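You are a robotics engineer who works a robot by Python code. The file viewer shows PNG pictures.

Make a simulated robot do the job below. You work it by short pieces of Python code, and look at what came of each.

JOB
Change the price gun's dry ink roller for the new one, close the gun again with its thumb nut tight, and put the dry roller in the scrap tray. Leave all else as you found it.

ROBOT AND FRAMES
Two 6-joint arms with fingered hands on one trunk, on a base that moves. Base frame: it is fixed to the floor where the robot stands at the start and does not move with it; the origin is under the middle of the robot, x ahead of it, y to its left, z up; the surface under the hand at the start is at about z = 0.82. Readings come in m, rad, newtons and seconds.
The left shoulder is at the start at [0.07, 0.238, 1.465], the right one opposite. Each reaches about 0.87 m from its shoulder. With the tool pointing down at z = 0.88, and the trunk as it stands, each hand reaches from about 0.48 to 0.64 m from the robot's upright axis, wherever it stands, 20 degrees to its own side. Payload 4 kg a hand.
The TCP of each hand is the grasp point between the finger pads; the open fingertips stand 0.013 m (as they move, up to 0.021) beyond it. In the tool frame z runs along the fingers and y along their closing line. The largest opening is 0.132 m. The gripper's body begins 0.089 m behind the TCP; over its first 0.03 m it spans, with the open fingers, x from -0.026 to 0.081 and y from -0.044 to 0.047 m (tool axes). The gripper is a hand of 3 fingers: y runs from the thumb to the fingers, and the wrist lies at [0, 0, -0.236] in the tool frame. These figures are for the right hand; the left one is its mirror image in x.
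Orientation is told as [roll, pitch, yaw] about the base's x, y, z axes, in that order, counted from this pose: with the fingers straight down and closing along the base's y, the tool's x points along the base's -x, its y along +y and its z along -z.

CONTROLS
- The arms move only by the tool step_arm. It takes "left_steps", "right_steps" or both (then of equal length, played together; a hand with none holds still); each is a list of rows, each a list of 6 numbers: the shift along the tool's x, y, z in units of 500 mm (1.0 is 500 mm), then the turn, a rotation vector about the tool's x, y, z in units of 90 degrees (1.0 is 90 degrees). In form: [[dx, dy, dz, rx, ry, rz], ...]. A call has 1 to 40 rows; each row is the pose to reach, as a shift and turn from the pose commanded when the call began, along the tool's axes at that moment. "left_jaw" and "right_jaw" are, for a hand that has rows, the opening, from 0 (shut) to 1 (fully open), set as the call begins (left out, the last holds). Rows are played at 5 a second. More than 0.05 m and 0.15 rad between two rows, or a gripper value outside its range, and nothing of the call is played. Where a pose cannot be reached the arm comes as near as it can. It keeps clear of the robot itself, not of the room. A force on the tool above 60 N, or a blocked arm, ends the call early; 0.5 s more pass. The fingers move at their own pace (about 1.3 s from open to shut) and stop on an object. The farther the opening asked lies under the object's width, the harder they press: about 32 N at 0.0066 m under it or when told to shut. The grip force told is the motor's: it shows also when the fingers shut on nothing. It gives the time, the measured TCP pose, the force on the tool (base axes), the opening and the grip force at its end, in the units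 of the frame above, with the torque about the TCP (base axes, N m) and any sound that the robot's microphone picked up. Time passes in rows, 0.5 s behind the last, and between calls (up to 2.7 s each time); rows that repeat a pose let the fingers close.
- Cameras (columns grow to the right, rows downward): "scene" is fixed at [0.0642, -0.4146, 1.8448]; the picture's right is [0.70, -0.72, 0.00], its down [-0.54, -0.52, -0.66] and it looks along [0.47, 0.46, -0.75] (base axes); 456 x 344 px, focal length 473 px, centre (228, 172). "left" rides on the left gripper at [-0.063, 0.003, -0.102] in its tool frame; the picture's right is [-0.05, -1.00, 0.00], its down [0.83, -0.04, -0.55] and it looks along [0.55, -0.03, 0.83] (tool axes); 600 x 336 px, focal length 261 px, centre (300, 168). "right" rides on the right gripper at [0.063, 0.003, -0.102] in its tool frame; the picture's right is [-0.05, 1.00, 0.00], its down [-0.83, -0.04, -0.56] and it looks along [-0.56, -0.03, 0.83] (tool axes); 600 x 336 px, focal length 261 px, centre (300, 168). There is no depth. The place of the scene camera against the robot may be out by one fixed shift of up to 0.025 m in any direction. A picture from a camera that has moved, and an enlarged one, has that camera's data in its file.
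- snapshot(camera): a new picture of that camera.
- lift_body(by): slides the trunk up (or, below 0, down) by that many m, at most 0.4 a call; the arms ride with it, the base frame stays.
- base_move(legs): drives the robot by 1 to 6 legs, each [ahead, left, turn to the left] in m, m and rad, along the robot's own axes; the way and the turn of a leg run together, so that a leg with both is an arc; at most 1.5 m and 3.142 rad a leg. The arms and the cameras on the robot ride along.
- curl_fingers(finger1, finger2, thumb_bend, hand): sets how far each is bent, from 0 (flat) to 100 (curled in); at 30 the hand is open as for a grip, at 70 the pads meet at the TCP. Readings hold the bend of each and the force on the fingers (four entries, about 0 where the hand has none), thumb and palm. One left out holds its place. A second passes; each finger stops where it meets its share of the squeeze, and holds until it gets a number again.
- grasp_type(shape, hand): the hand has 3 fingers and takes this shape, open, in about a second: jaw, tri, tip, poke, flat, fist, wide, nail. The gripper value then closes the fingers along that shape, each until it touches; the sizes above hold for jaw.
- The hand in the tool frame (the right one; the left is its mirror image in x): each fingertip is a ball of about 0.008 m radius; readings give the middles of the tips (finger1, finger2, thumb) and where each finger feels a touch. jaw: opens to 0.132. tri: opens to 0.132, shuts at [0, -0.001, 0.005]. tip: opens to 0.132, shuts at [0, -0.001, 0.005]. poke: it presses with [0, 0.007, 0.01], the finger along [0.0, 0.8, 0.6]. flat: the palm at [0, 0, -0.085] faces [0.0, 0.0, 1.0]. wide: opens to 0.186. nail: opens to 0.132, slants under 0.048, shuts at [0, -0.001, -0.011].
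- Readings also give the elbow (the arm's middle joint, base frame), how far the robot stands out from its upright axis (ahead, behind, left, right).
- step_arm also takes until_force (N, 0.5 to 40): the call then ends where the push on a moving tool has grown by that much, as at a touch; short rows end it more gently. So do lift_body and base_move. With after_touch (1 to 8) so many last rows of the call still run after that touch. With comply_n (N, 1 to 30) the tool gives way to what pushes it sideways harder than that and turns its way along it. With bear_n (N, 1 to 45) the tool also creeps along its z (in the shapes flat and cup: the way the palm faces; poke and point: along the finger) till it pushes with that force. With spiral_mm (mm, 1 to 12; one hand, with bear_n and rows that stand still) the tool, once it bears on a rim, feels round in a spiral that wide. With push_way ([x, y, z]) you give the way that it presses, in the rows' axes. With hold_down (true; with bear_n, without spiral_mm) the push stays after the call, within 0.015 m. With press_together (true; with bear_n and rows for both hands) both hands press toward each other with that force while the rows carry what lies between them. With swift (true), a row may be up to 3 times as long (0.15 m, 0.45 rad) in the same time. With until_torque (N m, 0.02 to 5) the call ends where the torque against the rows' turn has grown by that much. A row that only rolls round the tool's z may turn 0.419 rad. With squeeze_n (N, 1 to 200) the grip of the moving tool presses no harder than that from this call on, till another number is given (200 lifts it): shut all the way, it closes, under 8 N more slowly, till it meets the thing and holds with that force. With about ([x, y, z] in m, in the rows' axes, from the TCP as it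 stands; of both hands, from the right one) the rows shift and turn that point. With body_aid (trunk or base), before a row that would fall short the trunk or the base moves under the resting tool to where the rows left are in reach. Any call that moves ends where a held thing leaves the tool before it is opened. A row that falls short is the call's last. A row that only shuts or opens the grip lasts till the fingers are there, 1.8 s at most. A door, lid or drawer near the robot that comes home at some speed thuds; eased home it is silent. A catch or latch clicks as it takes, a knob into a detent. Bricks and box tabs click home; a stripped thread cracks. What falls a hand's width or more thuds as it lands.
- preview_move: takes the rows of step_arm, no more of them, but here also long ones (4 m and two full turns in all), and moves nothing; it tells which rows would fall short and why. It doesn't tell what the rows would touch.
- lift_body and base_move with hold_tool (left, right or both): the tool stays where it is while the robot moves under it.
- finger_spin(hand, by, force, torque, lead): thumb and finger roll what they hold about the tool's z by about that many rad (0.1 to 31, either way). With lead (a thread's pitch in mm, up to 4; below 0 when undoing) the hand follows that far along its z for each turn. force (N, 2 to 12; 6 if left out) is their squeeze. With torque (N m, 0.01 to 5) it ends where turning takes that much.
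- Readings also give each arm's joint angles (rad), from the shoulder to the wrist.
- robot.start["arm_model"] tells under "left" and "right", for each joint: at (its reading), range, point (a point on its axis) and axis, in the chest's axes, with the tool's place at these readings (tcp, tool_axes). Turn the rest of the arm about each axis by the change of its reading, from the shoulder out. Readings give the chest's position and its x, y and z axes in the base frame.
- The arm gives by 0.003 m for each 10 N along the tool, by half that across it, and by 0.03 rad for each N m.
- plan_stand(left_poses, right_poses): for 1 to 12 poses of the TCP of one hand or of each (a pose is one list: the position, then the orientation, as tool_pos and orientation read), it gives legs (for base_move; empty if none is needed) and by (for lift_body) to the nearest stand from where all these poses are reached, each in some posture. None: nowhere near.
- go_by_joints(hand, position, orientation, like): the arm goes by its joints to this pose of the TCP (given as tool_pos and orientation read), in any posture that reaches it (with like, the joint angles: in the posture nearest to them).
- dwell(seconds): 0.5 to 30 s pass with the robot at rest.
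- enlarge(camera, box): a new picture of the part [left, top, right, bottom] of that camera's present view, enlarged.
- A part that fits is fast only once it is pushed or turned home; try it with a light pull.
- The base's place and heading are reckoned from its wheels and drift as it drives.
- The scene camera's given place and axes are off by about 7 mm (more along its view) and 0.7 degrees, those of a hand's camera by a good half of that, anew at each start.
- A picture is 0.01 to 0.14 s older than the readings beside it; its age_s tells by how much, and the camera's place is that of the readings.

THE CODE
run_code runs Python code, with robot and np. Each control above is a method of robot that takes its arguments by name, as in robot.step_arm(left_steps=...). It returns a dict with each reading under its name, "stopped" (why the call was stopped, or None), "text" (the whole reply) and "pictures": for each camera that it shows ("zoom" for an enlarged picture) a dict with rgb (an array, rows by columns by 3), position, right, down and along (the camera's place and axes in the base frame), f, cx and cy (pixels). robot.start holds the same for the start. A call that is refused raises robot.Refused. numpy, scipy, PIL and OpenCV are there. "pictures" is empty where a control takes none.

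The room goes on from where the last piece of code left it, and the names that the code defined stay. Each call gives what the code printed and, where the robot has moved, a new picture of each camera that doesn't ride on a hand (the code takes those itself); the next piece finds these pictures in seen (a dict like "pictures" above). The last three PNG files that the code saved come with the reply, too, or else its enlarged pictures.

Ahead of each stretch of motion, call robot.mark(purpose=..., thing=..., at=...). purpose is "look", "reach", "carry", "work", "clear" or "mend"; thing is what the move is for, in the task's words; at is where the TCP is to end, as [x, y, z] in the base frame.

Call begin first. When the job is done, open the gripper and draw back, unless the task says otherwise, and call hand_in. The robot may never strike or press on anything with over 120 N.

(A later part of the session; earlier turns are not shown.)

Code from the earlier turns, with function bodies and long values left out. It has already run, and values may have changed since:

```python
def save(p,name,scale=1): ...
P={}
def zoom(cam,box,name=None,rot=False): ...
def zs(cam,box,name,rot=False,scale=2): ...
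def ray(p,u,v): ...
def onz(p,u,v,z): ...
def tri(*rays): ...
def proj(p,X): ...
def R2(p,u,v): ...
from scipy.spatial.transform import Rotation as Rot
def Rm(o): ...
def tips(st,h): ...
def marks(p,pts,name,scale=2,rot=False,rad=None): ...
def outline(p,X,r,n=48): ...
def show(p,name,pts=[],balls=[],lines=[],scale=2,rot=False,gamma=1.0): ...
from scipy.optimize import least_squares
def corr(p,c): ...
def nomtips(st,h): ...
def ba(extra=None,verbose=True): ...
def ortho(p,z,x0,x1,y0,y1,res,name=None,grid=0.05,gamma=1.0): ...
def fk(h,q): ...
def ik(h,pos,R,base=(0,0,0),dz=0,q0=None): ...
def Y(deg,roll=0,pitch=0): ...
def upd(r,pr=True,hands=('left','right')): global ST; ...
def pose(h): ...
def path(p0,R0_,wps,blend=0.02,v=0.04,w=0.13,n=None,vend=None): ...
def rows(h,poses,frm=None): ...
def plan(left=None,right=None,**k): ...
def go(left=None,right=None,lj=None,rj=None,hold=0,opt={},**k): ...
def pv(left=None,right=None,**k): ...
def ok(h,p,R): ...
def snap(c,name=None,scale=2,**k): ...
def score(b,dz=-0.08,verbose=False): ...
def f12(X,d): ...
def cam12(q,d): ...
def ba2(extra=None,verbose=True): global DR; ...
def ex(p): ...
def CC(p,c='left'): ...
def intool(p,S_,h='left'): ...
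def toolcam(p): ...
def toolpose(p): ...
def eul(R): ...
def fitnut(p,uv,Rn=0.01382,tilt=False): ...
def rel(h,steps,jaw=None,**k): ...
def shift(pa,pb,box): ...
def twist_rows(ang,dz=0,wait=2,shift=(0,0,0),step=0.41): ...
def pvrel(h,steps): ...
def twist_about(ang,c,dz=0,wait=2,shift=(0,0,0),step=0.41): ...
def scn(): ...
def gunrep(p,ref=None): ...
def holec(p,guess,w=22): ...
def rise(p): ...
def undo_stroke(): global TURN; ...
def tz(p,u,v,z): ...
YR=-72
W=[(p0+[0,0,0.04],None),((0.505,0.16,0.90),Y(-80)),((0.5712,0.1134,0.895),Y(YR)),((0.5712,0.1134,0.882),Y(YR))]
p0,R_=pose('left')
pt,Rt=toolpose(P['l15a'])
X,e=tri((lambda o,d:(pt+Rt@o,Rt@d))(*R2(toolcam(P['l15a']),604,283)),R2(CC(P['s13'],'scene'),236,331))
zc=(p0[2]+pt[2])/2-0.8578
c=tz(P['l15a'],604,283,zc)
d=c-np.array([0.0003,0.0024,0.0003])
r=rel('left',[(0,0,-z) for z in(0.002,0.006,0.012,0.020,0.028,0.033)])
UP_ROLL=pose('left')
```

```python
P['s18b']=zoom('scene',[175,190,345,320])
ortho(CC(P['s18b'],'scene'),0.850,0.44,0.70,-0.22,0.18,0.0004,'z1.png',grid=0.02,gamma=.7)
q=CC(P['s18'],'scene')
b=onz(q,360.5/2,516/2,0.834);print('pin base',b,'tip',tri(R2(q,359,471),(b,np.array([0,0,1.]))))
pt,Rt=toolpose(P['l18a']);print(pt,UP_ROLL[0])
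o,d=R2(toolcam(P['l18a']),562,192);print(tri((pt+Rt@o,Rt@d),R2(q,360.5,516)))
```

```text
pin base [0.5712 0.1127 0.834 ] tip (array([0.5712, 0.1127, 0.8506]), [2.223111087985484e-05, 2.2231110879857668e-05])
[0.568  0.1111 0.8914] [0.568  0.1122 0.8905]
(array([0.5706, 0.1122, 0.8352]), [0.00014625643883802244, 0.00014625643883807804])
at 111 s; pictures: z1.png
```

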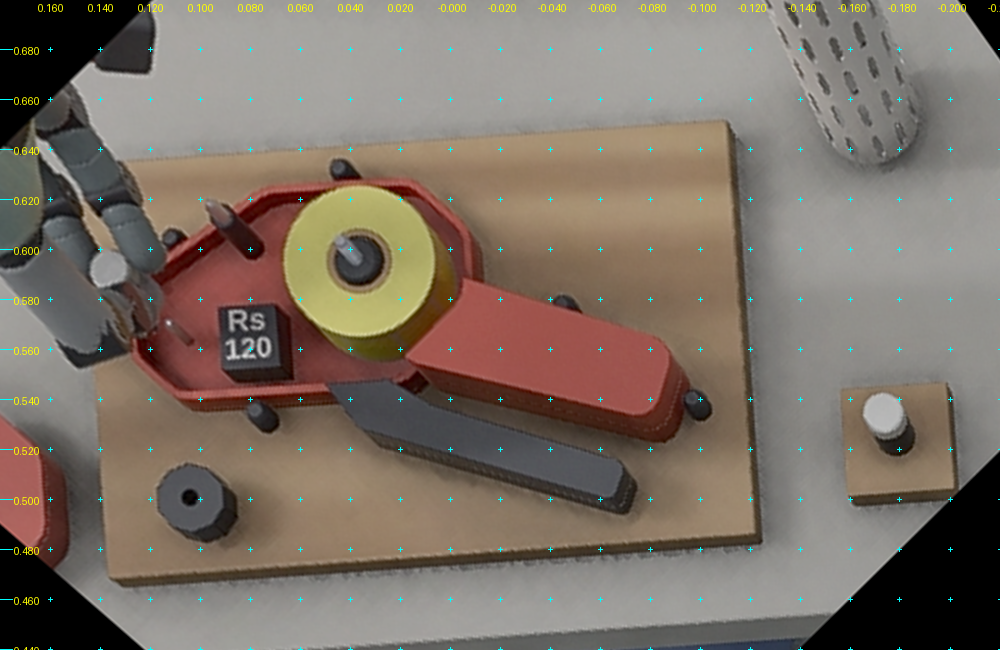

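```python
DRY=np.array([0.497,0.038,0.8555])
robot.mark(purpose='carry',thing='dry ink roller',at=list(DRY))
W=[((DRY[0],DRY[1],0.888),Y(-55)),(DRY+[0,0,0.005],None)]
r=go(left=W,v=0.03,blend=0.02)
r=rel('left',[(0,0,0.002*i) for i in range(1,6)],until_force=2.0)
DRYREST=pose('left')
pa=zoom('left',[225,85,385,190]);show(CC(pa),'z1.png',gamma=.8)
pb=zoom('scene',[180,215,256,272]);show(CC(pb,'scene'),'z2.png',gamma=.7)
```

```text
t 112.3 stopped: None
  left [0.4974, 0.0362, 0.8611] [  0.1  -0.1 -54.9] F [0.3, 0.8, -0.6] T [-0.01, 0.0, -0.01] w 0.0068 g 8.0 ff [2.6, 5.1, 0.0, 0.0, 6.3, 0.1]
  > left joints allow a turn about the tool's z of: [3.665, -2.269]
t 113.8 stopped: stopped in row 5 (left hand): the force on the tool changed by as much as was asked; the commanded pose now lies on the row's line, as far along as the tool got
  left [0.4975, 0.0373, 0.8534] [  0.1  -0.1 -54.9] F [0.4, 0.2, 1.0] T [-0.02, 0.0, 0.01] w 0.0072 g 7.6 ff [3.1, 5.6, 0.1, 0.0, 6.8, 0.0]
  > left joints allow a turn about the tool's z of: [3.665, -2.269]
  > stopped in row 5 (left hand): the force on the tool changed by as much as was asked; the commanded pose now lies on the row's line, as far along as the tool got
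at 114 s; pictures: scene, z1.png, z2.png
```

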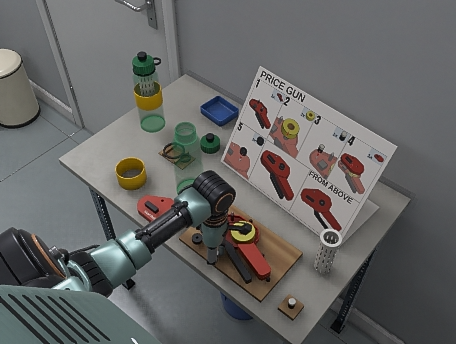

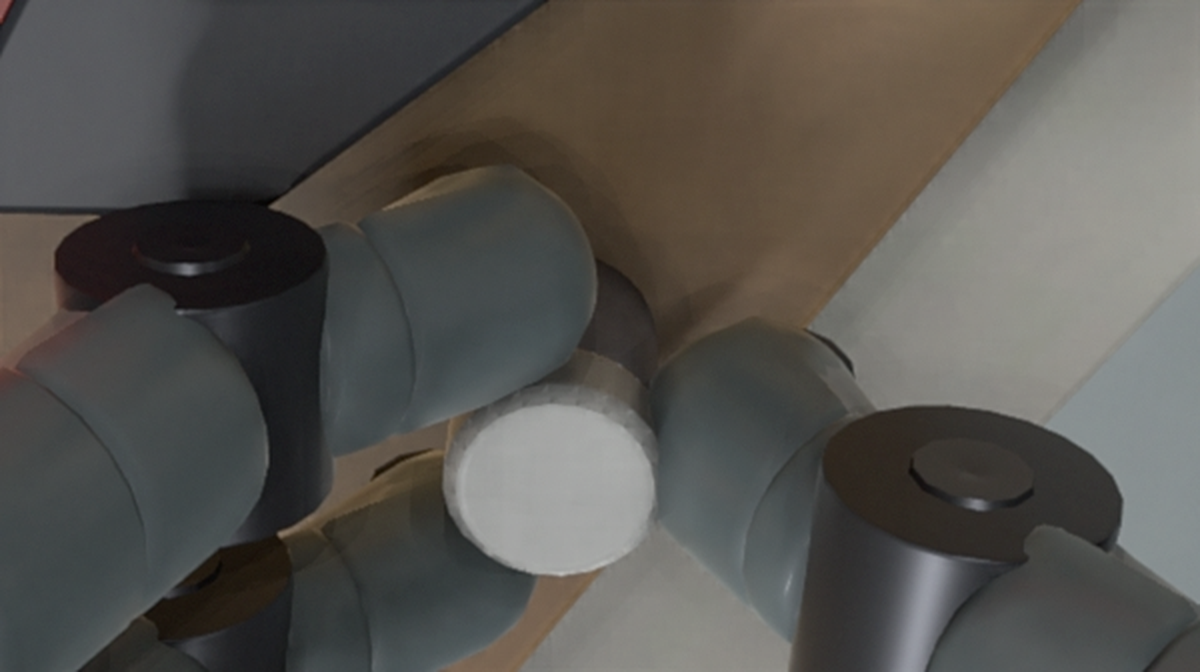

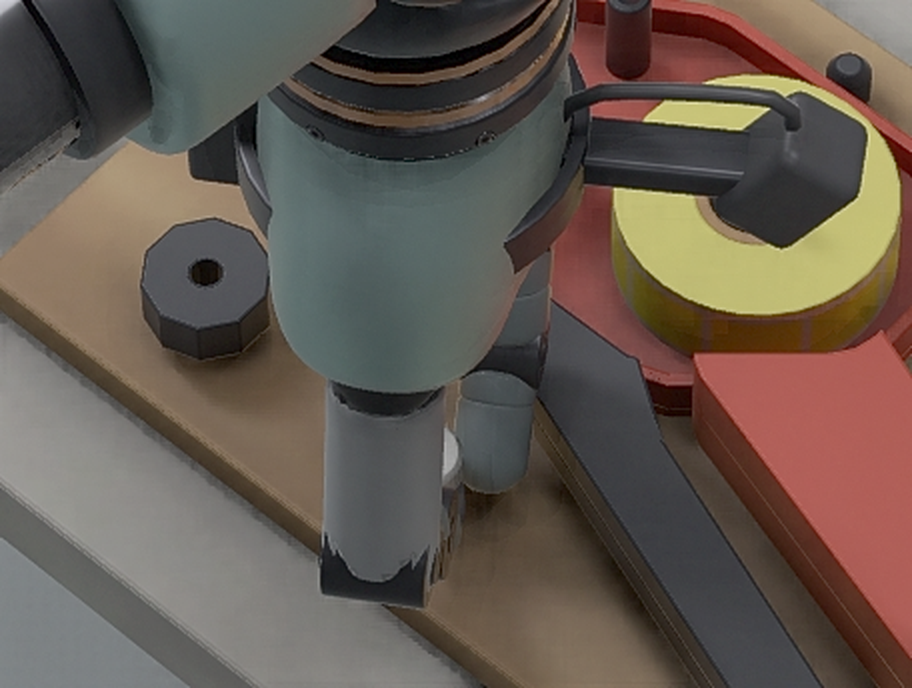

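```python
p0,R_=pose('left')
robot.mark(purpose='clear',thing='dry ink roller',at=list(p0+[0,0,0.035]))
r=rel('left',[(0,0,0)],jaw=0.022)
pa=zoom('left',[255,115,355,185]);show(CC(pa),'z1.png',gamma=.8);P['l19a']=pa
```

```text
t 115.3 stopped: None
  left [0.4974, 0.0372, 0.8532] [  0.1  -0.1 -54.9] F [-1.0, 0.2, 1.0] T [0.03, -0.03, -0.02] w 0.0232 g 0.0 ff [0.6, 0.0, 0.0, 0.1, 0.0, 0.0]
  > left joints allow a turn about the tool's z of: [3.665, -2.269]
at 115 s; pictures: scene, z1.png
```

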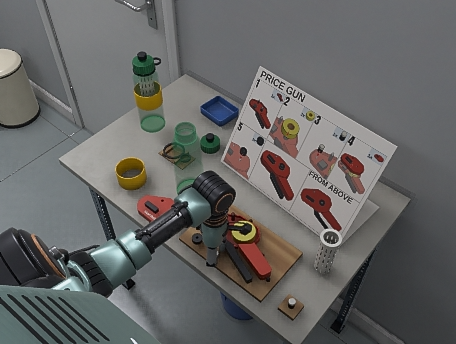

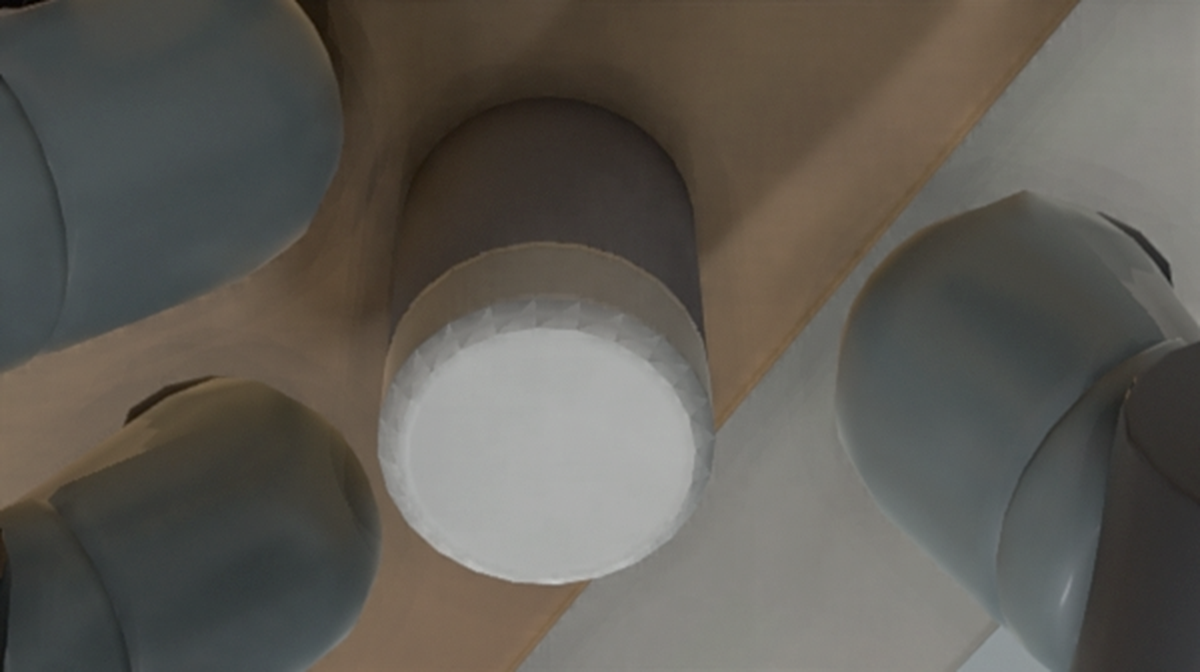

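```python
def circ(c,a,r,n=180):
    a=np.array(a)/np.linalg.norm(a);e1=np.cross(a,[0,1,0]);e1/=np.linalg.norm(e1);e2=np.cross(a,e1)
    t=np.linspace(0,2*np.pi,n);return np.array(c)+r*(np.outer(np.cos(t),e1)+np.outer(np.sin(t),e2))
def projN(q,X):
    Q=X-q['position'];z=Q@q['along'];return np.stack([q['cx']+q['f']*(Q@q['right'])/z,q['cy']+q['f']*(Q@q['down'])/z],1)*2
def dpoly(pts,poly):
    out=[]
    a=poly[:-1];b=poly[1:];ab=b-a
    for p in np.array(pts,float):
        t=np.clip(((p-a)*ab).sum(1)/(ab*ab).sum(1),0,1);d=p-(a+t[:,None]*ab);i=np.argmin((d*d).sum(1))
        out.append((ab[i,0]*d[i,1]-ab[i,1]*d[i,0])/np.linalg.norm(ab[i]))
    return np.array(out)
GEO=dict(L=0.024,cap=0.007,R=0.008,Rf=0.0068)
def fitroll(p,flat,cap,bot,z0=None,free=False,name=None):
    q=toolcam(p)
    def mk(x):
        g=dict(GEO)
        if free: g.update(L=x[3],cap=x[4],Rf=x[5]);a=np.array([0,0,1.])
        else: a=np.array([x[3],x[4],1.]);a/=np.linalg.norm(a)
        c=x[:3];return [circ(c,a,g['Rf']),circ(c+a*g['cap'],a,g['R']),circ(c+a*g['L'],a,g['R'])],c,a,g
    def f(x):
        cs=mk(x)[0]
        r=np.concatenate([dpoly(pp,projN(q,cc)) for pp,cc in zip((flat,cap,bot),cs) if len(pp)])
        return np.r_[r,(x[2]-z0)/0.0005] if z0 is not None else r
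    c0=tz(p,*np.mean(flat,0),z0 or 0)
    s=least_squares(f,list(c0)+([.024,.007,.0068] if free else [0,0]),x_scale=1e-3)
    cs,c,a,g=mk(s.x)
    if name: show(q,name,lines=cs,gamma=.8)
    print('top',c,'axis',a,'bottom',c+a*g['L'],g if free else '','rms',np.sqrt(np.mean(s.fun**2)).round(2))
    return c,a,g
c,a,g=fitroll(P['l19a'],[(552,328),(411,455),(694,455),(552,580),(450,365),(650,365)],[(548,242),(460,265),(405,320),(640,265),(695,325)],[(548,97),(470,120),(415,170),(630,118),(680,170)],z0=-0.001,free=True,name='z1.png')
GEO.update(g)
fitroll(P['l18a'],[(553,450),(447,540),(658,540),(550,628)],[(580,387),(620,398),(650,428)],[(587,274),(630,292),(655,325)],z0=0.0,name='z2.png')
fitroll(P['l17a'],[(532,321),(390,442),(675,442),(532,566)],[(565,235),(620,252),(670,298)],[(590,84),(645,112),(685,165)],z0=0.0,name='z3.png');
```

```text
top [ 0.0017  0.0027 -0.0013] axis [0. 0. 1.] bottom [0.0017 0.0027 0.022 ] {'L': np.float64(0.02329739279147646), 'cap': np.float64(0.006720342969180934), 'R': 0.008, 'Rf': np.float64(0.006899165694275111)} rms 2.24
top [ 0.0017  0.0034 -0.0003] axis [-0.033  -0.0215  0.9992] bottom [0.0009 0.0029 0.0229]  rms 1.3
top [ 0.0016  0.0036 -0.0006] axis [-0.0297 -0.0392  0.9988] bottom [0.0009 0.0027 0.0227]  rms 1.76
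at 115 s; pictures: z1.png, z2.png, z3.png
```

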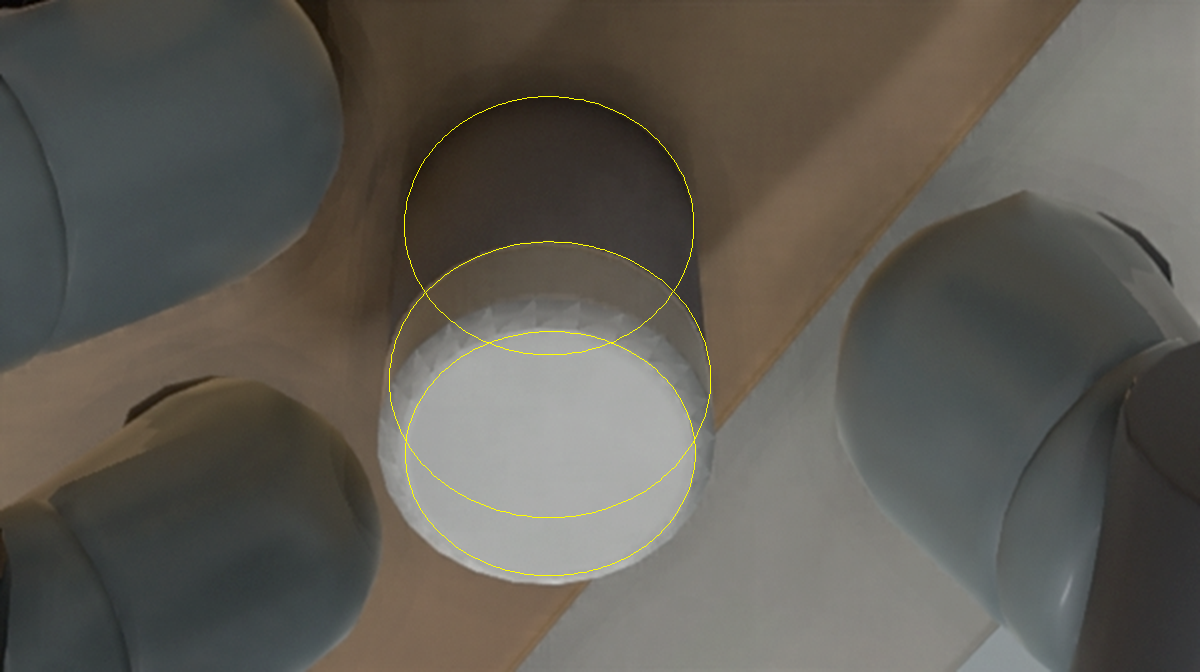

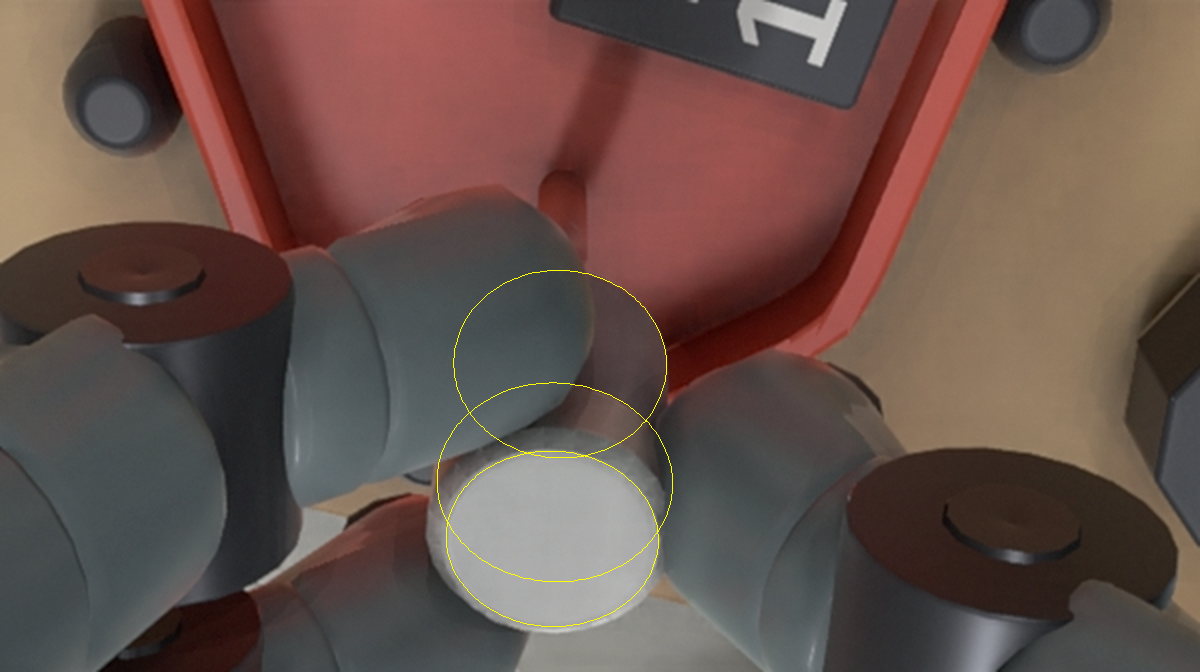

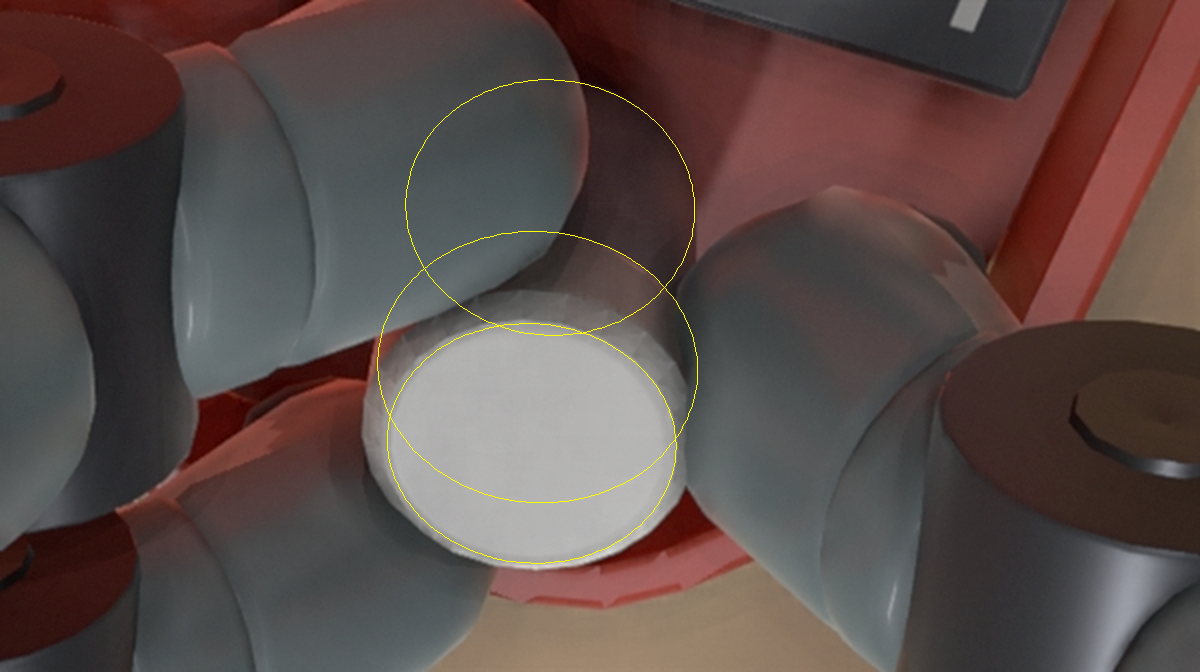

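```python
p0,R_=pose('left')
NEW=np.array([0.5318,-0.174,0.858])
RY=Y(YR);tgt=NEW-RY@np.array([0.0003,0.0033,0])
robot.mark(purpose='reach',thing='new ink roller',at=list(tgt))
W=[(p0+[0,0,0.042],None),(tgt+[0,0,0.037],RY),(tgt+[0,0,0.024],RY)]
pv(left=W,v=0.038,blend=0.015)
r=go(left=W,v=0.038,blend=0.015)
P['l20a']=zoom('left',[255,105,355,161]);show(CC(P['l20a']),'z1.png',gamma=.9,pts=[NEW])
P['s20']=zoom('scene',[180,195,280,270]);show(CC(P['s20'],'scene'),'z2.png',gamma=.7)
P['s20b']=zoom('scene',[255,270,331,327]);show(CC(P['s20b'],'scene'),'z3.png',gamma=.7)
```

```text
every row is in reach
left fingertips at the last pose, as now bent (base frame): [[0.553, -0.18, 0.878], [0.543, -0.158, 0.878], [0.51, -0.181, 0.879]]
t 118.3 stopped: None
  left [0.5301, -0.175, 0.8825] [  0.    0.2 -72. ] F [-0.9, 0.7, 0.1] T [-0.02, 0.06, 0.0] w 0.0216 g 0.0 ff [0.0, 0.1, 0.0, 0.1, 0.1, 0.0]
  > left joints allow a turn about the tool's z of: [3.316, -2.443]
at 118 s; pictures: scene, z1.png, z2.png, z3.png
```

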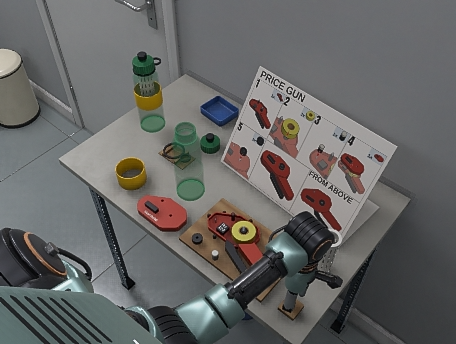

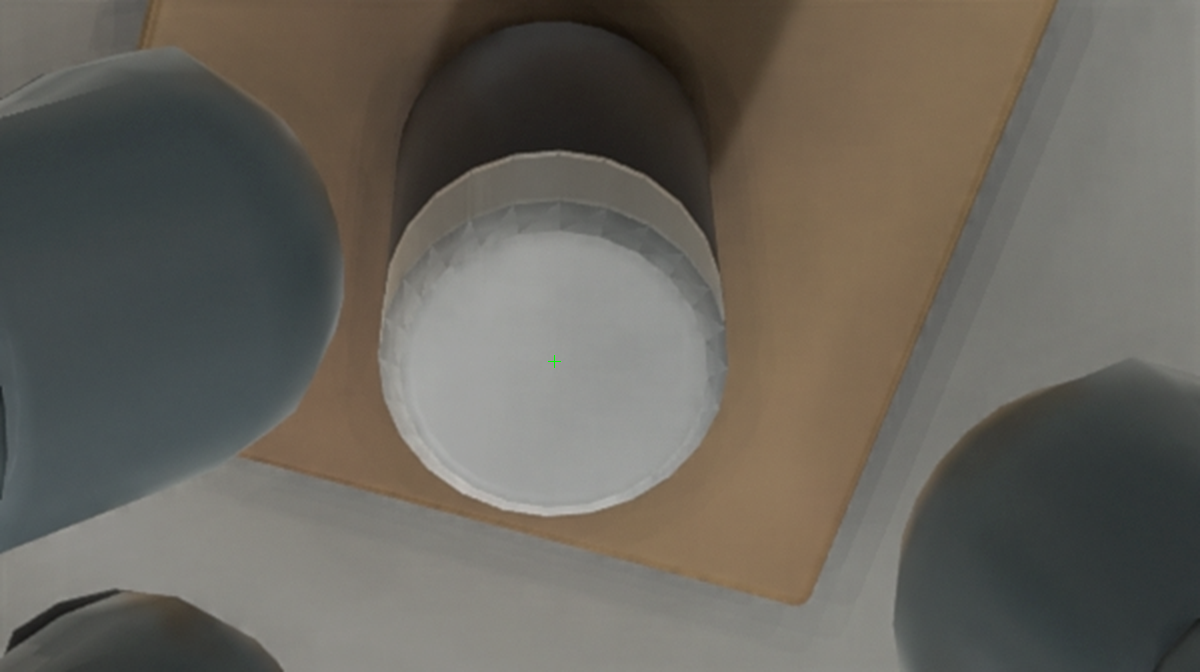

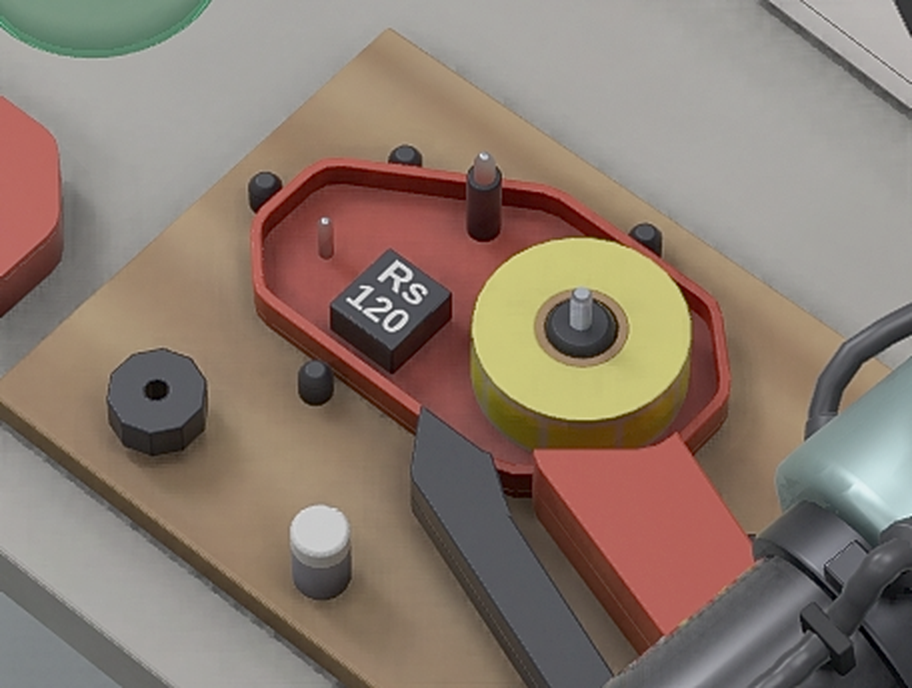

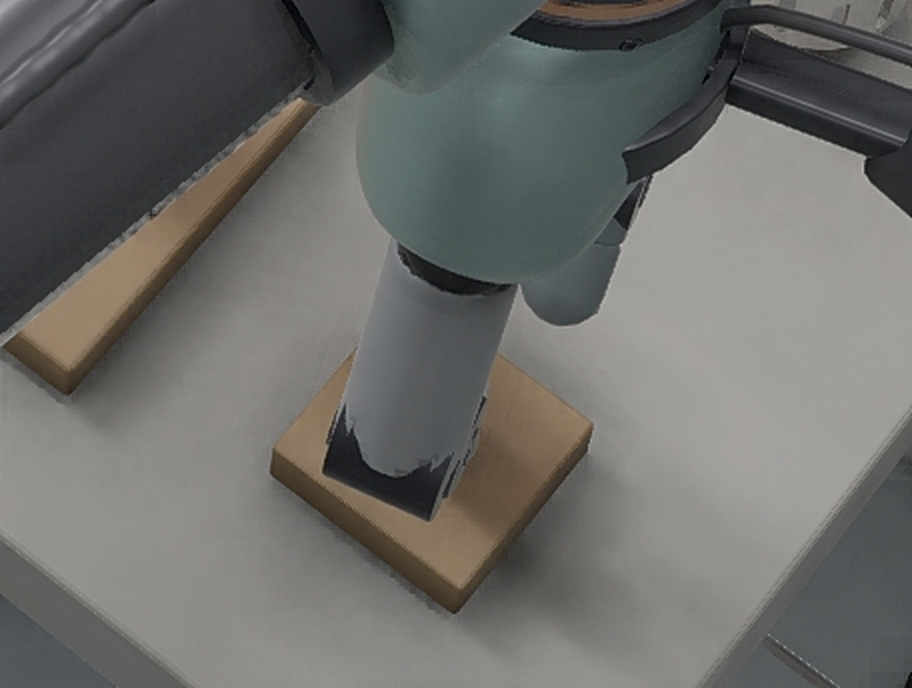

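```python
from scipy.optimize import brentq
def rolltop(p,lft,rgt,ctr,D=0.0161):
    z=brentq(lambda z:np.linalg.norm(tz(p,*lft,z+.001)-tz(p,*rgt,z+.001))-D,-0.03,0.1)
    return tz(p,*ctr,z)
c=rolltop(P['l20a'],(379,358),(727,358),(553,368));print(c)
print('dry:',rolltop(P['l15a'],(426,270),(785,270),(604,283)),rolltop(P['l16a'],(375,425),(711,425),(547,434)))
d=c-np.array([-0.0003,0.0031,0.0003])
r=rel('left',[(d[0]*.5,d[1]*.5,d[2]*.2),(d[0],d[1],d[2]*.55),(d[0],d[1],d[2]*.87),tuple(d)])
P['l21a']=zoom('left',[255,115,355,185]);show(CC(P['l21a']),'z1.png',gamma=.9)
```

```text
[0.0027 0.0019 0.0279]
dry: [-0.0004 -0.0002  0.0246] [ 0.0007  0.0029 -0.0008]
t 119.6 stopped: None
  left [0.5262, -0.1718, 0.8555] [ -0.1   0.1 -72. ] F [-0.2, -0.4, -0.2] T [0.0, 0.0, -0.02] w 0.0216 g 0.1 ff [0.1, 0.2, 0.0, 0.1, 0.0, 0.1]
  > left joints allow a turn about the tool's z of: [3.316, -2.443]
at 120 s; pictures: scene, z1.png
```

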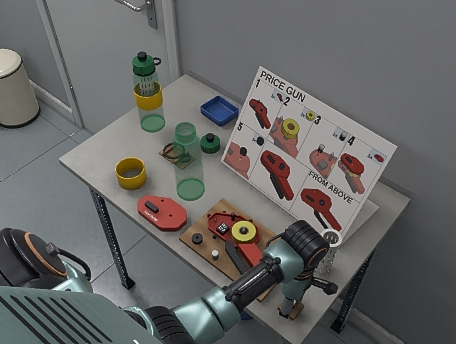

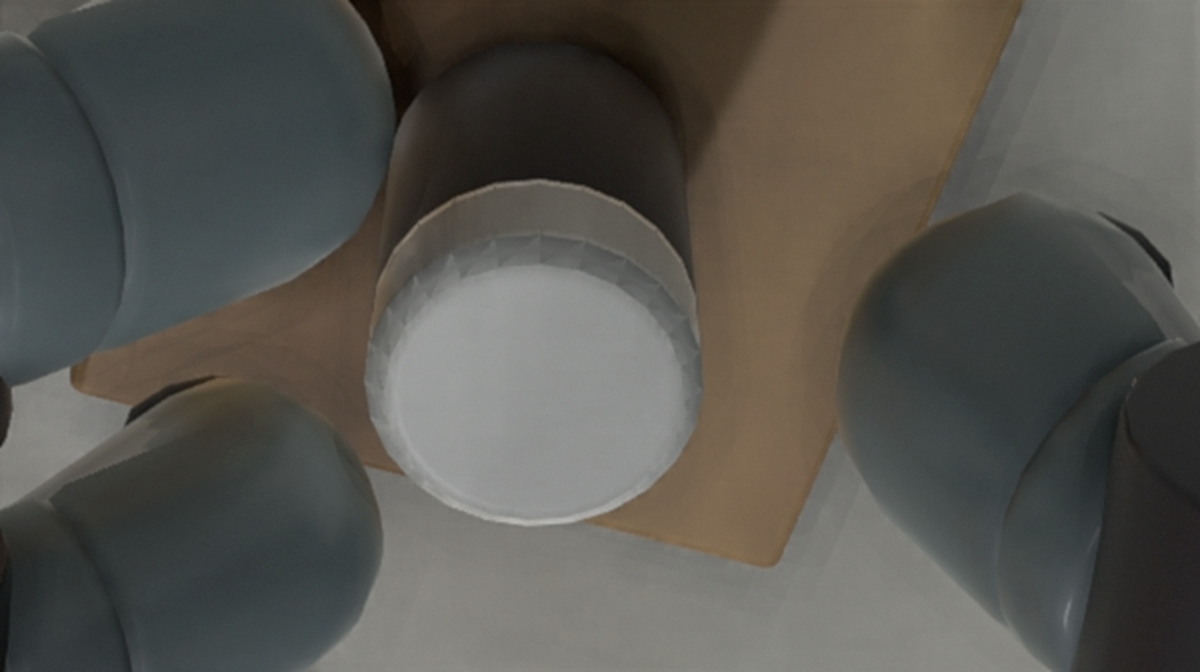

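```python
print(rolltop(P['l21a'],(365,385),(703,385),(535,392)))
r=rel('left',[(-0.0014,0,0)],jaw=0.014)
r=rel('left',[(0,0,0)]*2,jaw=0,squeeze_n=9);print(r['left_fingertips'])
P['l22a']=zoom('left',[255,115,355,185]);show(CC(P['l22a']),'z1.png',gamma=.8)
robot.mark(purpose='carry',thing='new ink roller',at=[0.568,0.112,0.858])
r=rel('left',[(0,0,-z) for z in(0.002,0.006,0.012,0.020,0.032,0.044,0.052)]);print(r['left_fingertips'])
P['l23a']=zoom('left',[255,115,355,185]);show(CC(P['l23a']),'z2.png',gamma=.7)
pb=zoom('scene',[255,255,345,323]);show(CC(pb,'scene'),'z3.png',gamma=.7)
```

```text
[-0.0014  0.0036 -0.0003]
t 120.3 stopped: None
  left [0.5289, -0.1728, 0.8551] [  0.    0.2 -72. ] F [-0.6, 0.4, -0.2] T [0.02, -0.02, 0.0] w 0.0157 g 4.1 ff [0.0, 0.1, 0.0, 0.0, 0.1, 0.0]
  > left joints allow a turn about the tool's z of: [3.316, -2.443]
t 121.4 stopped: None
  left [0.5287, -0.1729, 0.8549] [ -0.1   0.1 -72. ] F [-0.4, 0.9, -0.3] T [0.02, 0.0, 0.02] w 0.0079 g 9.3 ff [3.4, 4.0, 0.0, 0.1, 6.8, 0.0]
  > left joints allow a turn about the tool's z of: [3.316, -2.443]
[[-0.0121, 0.0116, 0.0056], [0.0114, 0.0117, 0.0048], [0.0001, -0.0111, 0.0034]]
t 123.2 stopped: None
  left [0.5277, -0.1747, 0.9089] [  0.    0.1 -72. ] F [-0.1, -0.6, -0.5] T [-0.02, 0.0, -0.03] w 0.0076 g 9.4 ff [3.3, 4.3, 0.1, 0.0, 6.8, 0.1]
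  > left joints allow a turn about the tool's z of: [3.316, -2.443]
[[-0.0121, 0.0116, 0.0056], [0.0114, 0.0117, 0.0048], [0.0001, -0.0111, 0.0034]]
at 123 s; pictures: scene, z1.png, z2.png, z3.png
```

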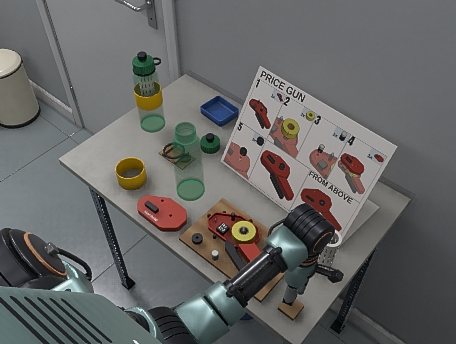

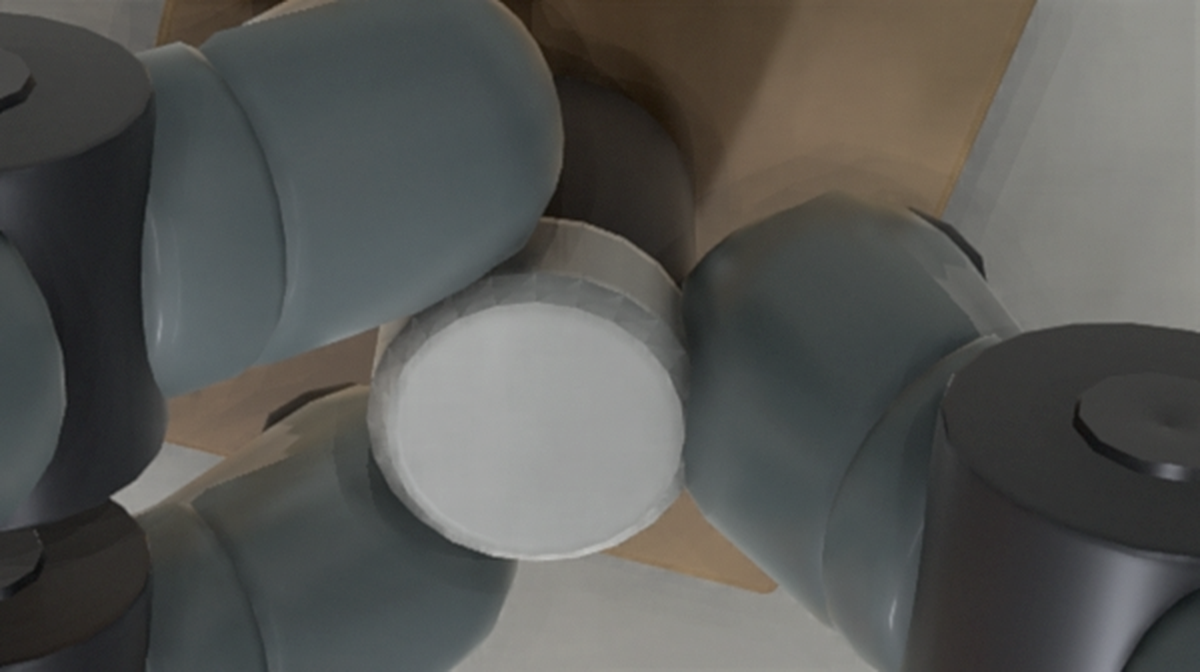

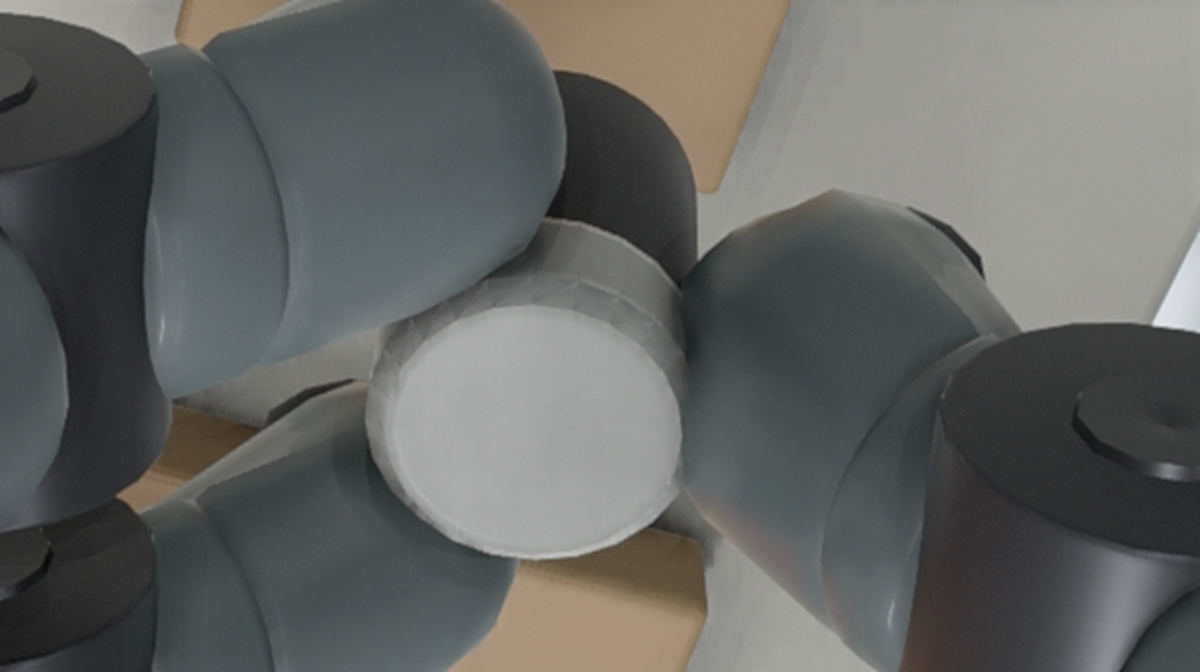

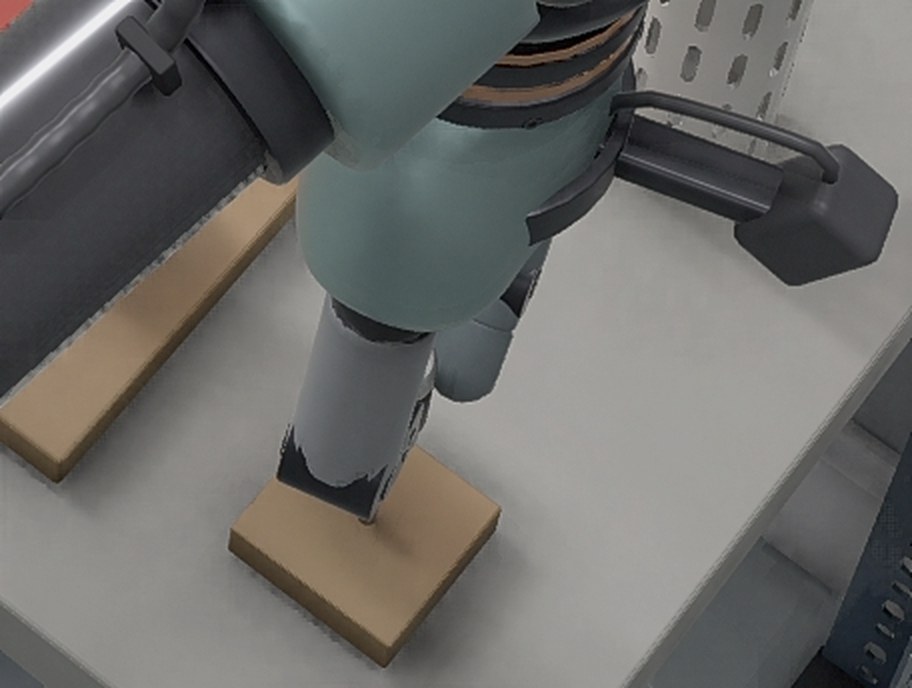

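```python
c,a,g=fitroll(P['l23a'],[(537,305),(395,430),(680,430),(537,552)],[(560,219),(620,237),(672,280)],[(565,71),(620,88),(665,124),(690,168)],z0=-0.0003,name='z1.png')
BOT=c+a*GEO['L']
PIN=np.array([0.5708,0.1124,0.8506])
tgt=PIN+[0,0,0.005]-RY@BOT;print(tgt)
p0,R_=pose('left')
W=[((tgt[0],tgt[1],0.909),RY),(tgt,RY)]
r=go(left=W,v=0.038,blend=0.015)
P['l24a']=zoom('left',[245,85,365,180]);show(CC(P['l24a']),'z2.png',gamma=.7)
P['s24']=zoom('scene',[185,180,261,237]);show(CC(P['s24'],'scene'),'z3.png',gamma=.6)
P['l24']=snap('left')
```

```text
top [ 0.001   0.0034 -0.0002] axis [-0.0144 -0.0299  0.9995] bottom [0.0006 0.0027 0.0231]  rms 1.31
[0.5684 0.111  0.8787]
t 126.3 stopped: None
  left [0.5681, 0.1103, 0.8771] [  0.    0.1 -72. ] F [-0.8, 0.1, 0.3] T [-0.01, -0.01, -0.02] w 0.007 g 9.1 ff [4.1, 5.2, 0.0, 0.0, 6.8, 0.0]
  > left joints allow a turn about the tool's z of: [3.142, -2.793]
at 126 s; pictures: scene, z1.png, z2.png, z3.png
```

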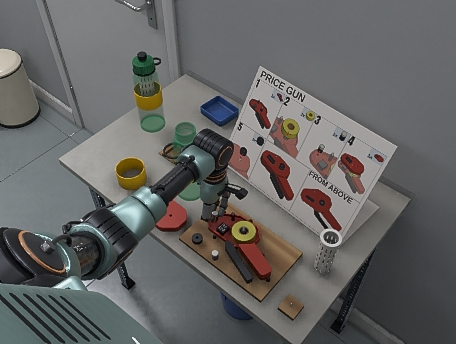

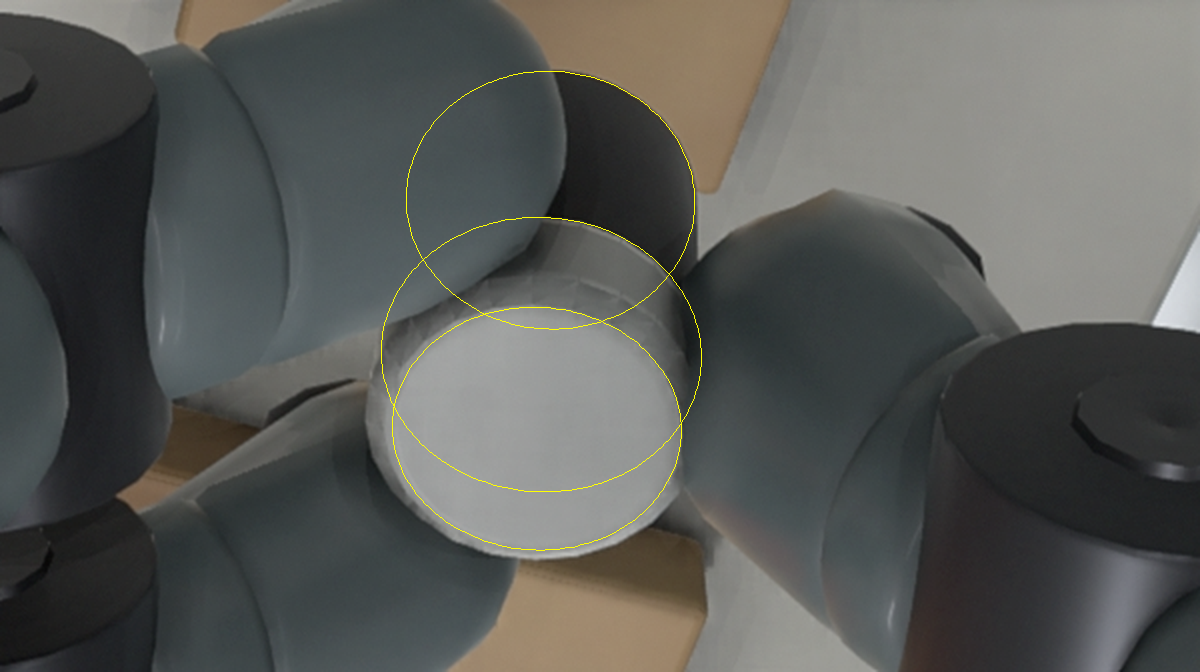

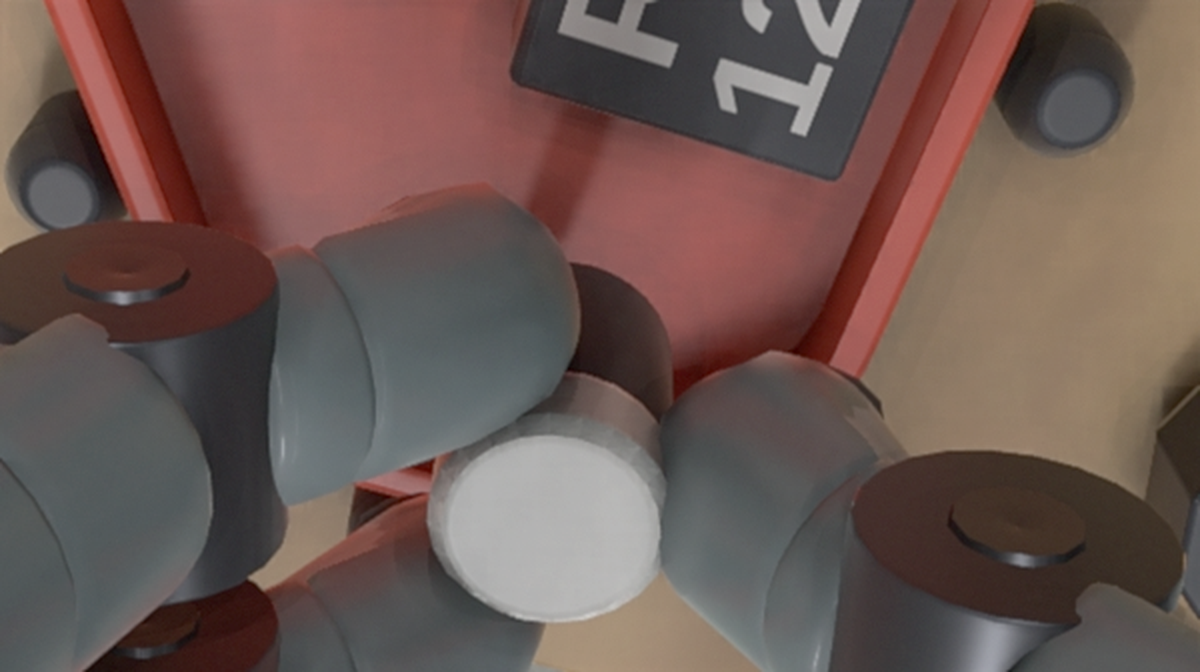

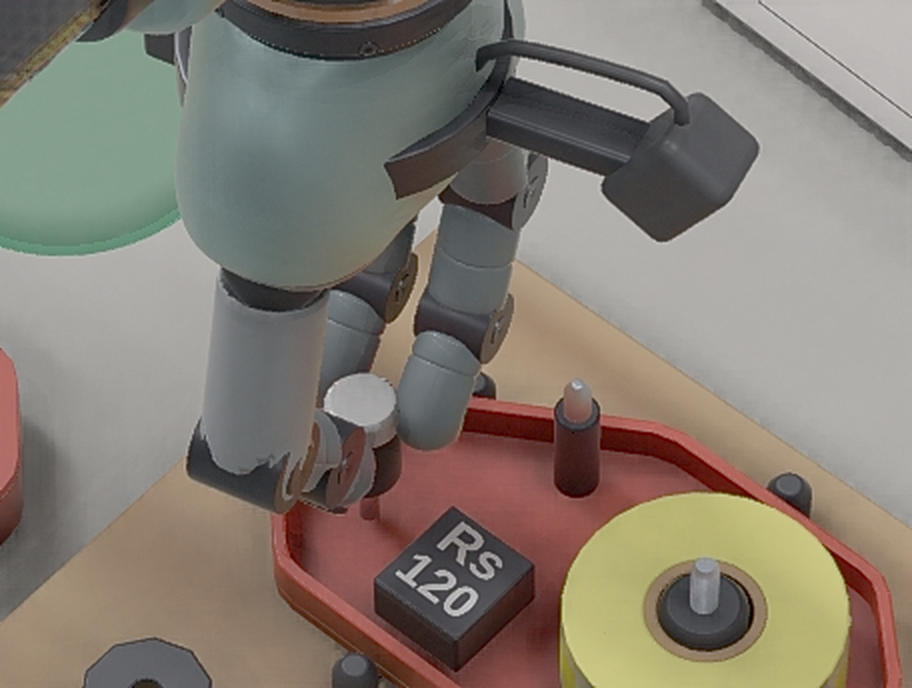

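```python
c,a,g=fitroll(P['l24a'],[(553,435),(447,528),(659,528),(553,617)],[(575,373),(620,388),(652,415)],[(580,265),(620,278),(650,303),(668,340)],z0=-0.0003,name='z1.png')
BOT=c+a*GEO['L']
# head corners and pin base in the earlier view
zA=0.891
hA=np.array([tz(P['l18a'],u,v,zA-0.8495) for u,v in[(551,20),(853,109)]]);pA=tz(P['l18a'],562,192,zA-0.835)
print('head width',np.linalg.norm(hA[0]-hA[1]))
zB=brentq(lambda z:np.linalg.norm(tz(P['l24a'],511,81,z)-tz(P['l24a'],839,182,z))-np.linalg.norm(hA[0]-hA[1]),0,0.06);print('z from size',zB+0.8495,'reading',pose('left')[0][2],toolpose(P['l24a'])[0])
for z in(zB,0.8778-0.8495):
    hB=np.array([tz(P['l24a'],u,v,z) for u,v in[(511,81),(839,182)]])
    an=lambda h:np.arctan2(*(h[1]-h[0])[1::-1])
    Rz=Rot.from_euler('z',an(hB)-an(hA)).as_matrix();pB=hB.mean(0)+Rz@(pA-hA.mean(0));print('pin in tool',pB,'turn',np.degrees(an(hB)-an(hA)),'minus bottom',pB-BOT)
q=CC(P['s24'],'scene');print(onz(q,370/2,514/2,0.835),onz(CC(P['s18'],'scene'),360.5/2,516/2,0.835))
p0,R_=pose('left');pt,Rt=toolpose(P['l24a']);print('bottom',p0+R_@BOT,pt+Rt@BOT)
P['s24b']=zoom('scene',[200,208,230,230]);show(CC(P['s24b'],'scene'),'z2.png',gamma=.5)
```

```text
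top [ 0.0007  0.0035 -0.0003] axis [-0.0107 -0.0356  0.9993] bottom [0.0005 0.0026 0.023 ]  rms 0.64
head width 0.025035912948223008
z from size 0.8764411852545705 reading 0.8771 [0.5701 0.1086 0.8761]
pin in tool [0.0003 0.0059 0.0414] turn 1.0654157704756033 minus bottom [-0.0002  0.0033  0.0185]
pin in tool [0.0008 0.0058 0.0428] turn 1.0654157704756033 minus bottom [0.0003 0.0032 0.0198]
[0.5725 0.1111 0.835 ] [0.5707 0.1122 0.835 ]
bottom [0.5704 0.1116 0.8541] [0.5724 0.1099 0.8531]
at 126 s; pictures: z1.png, z2.png
```

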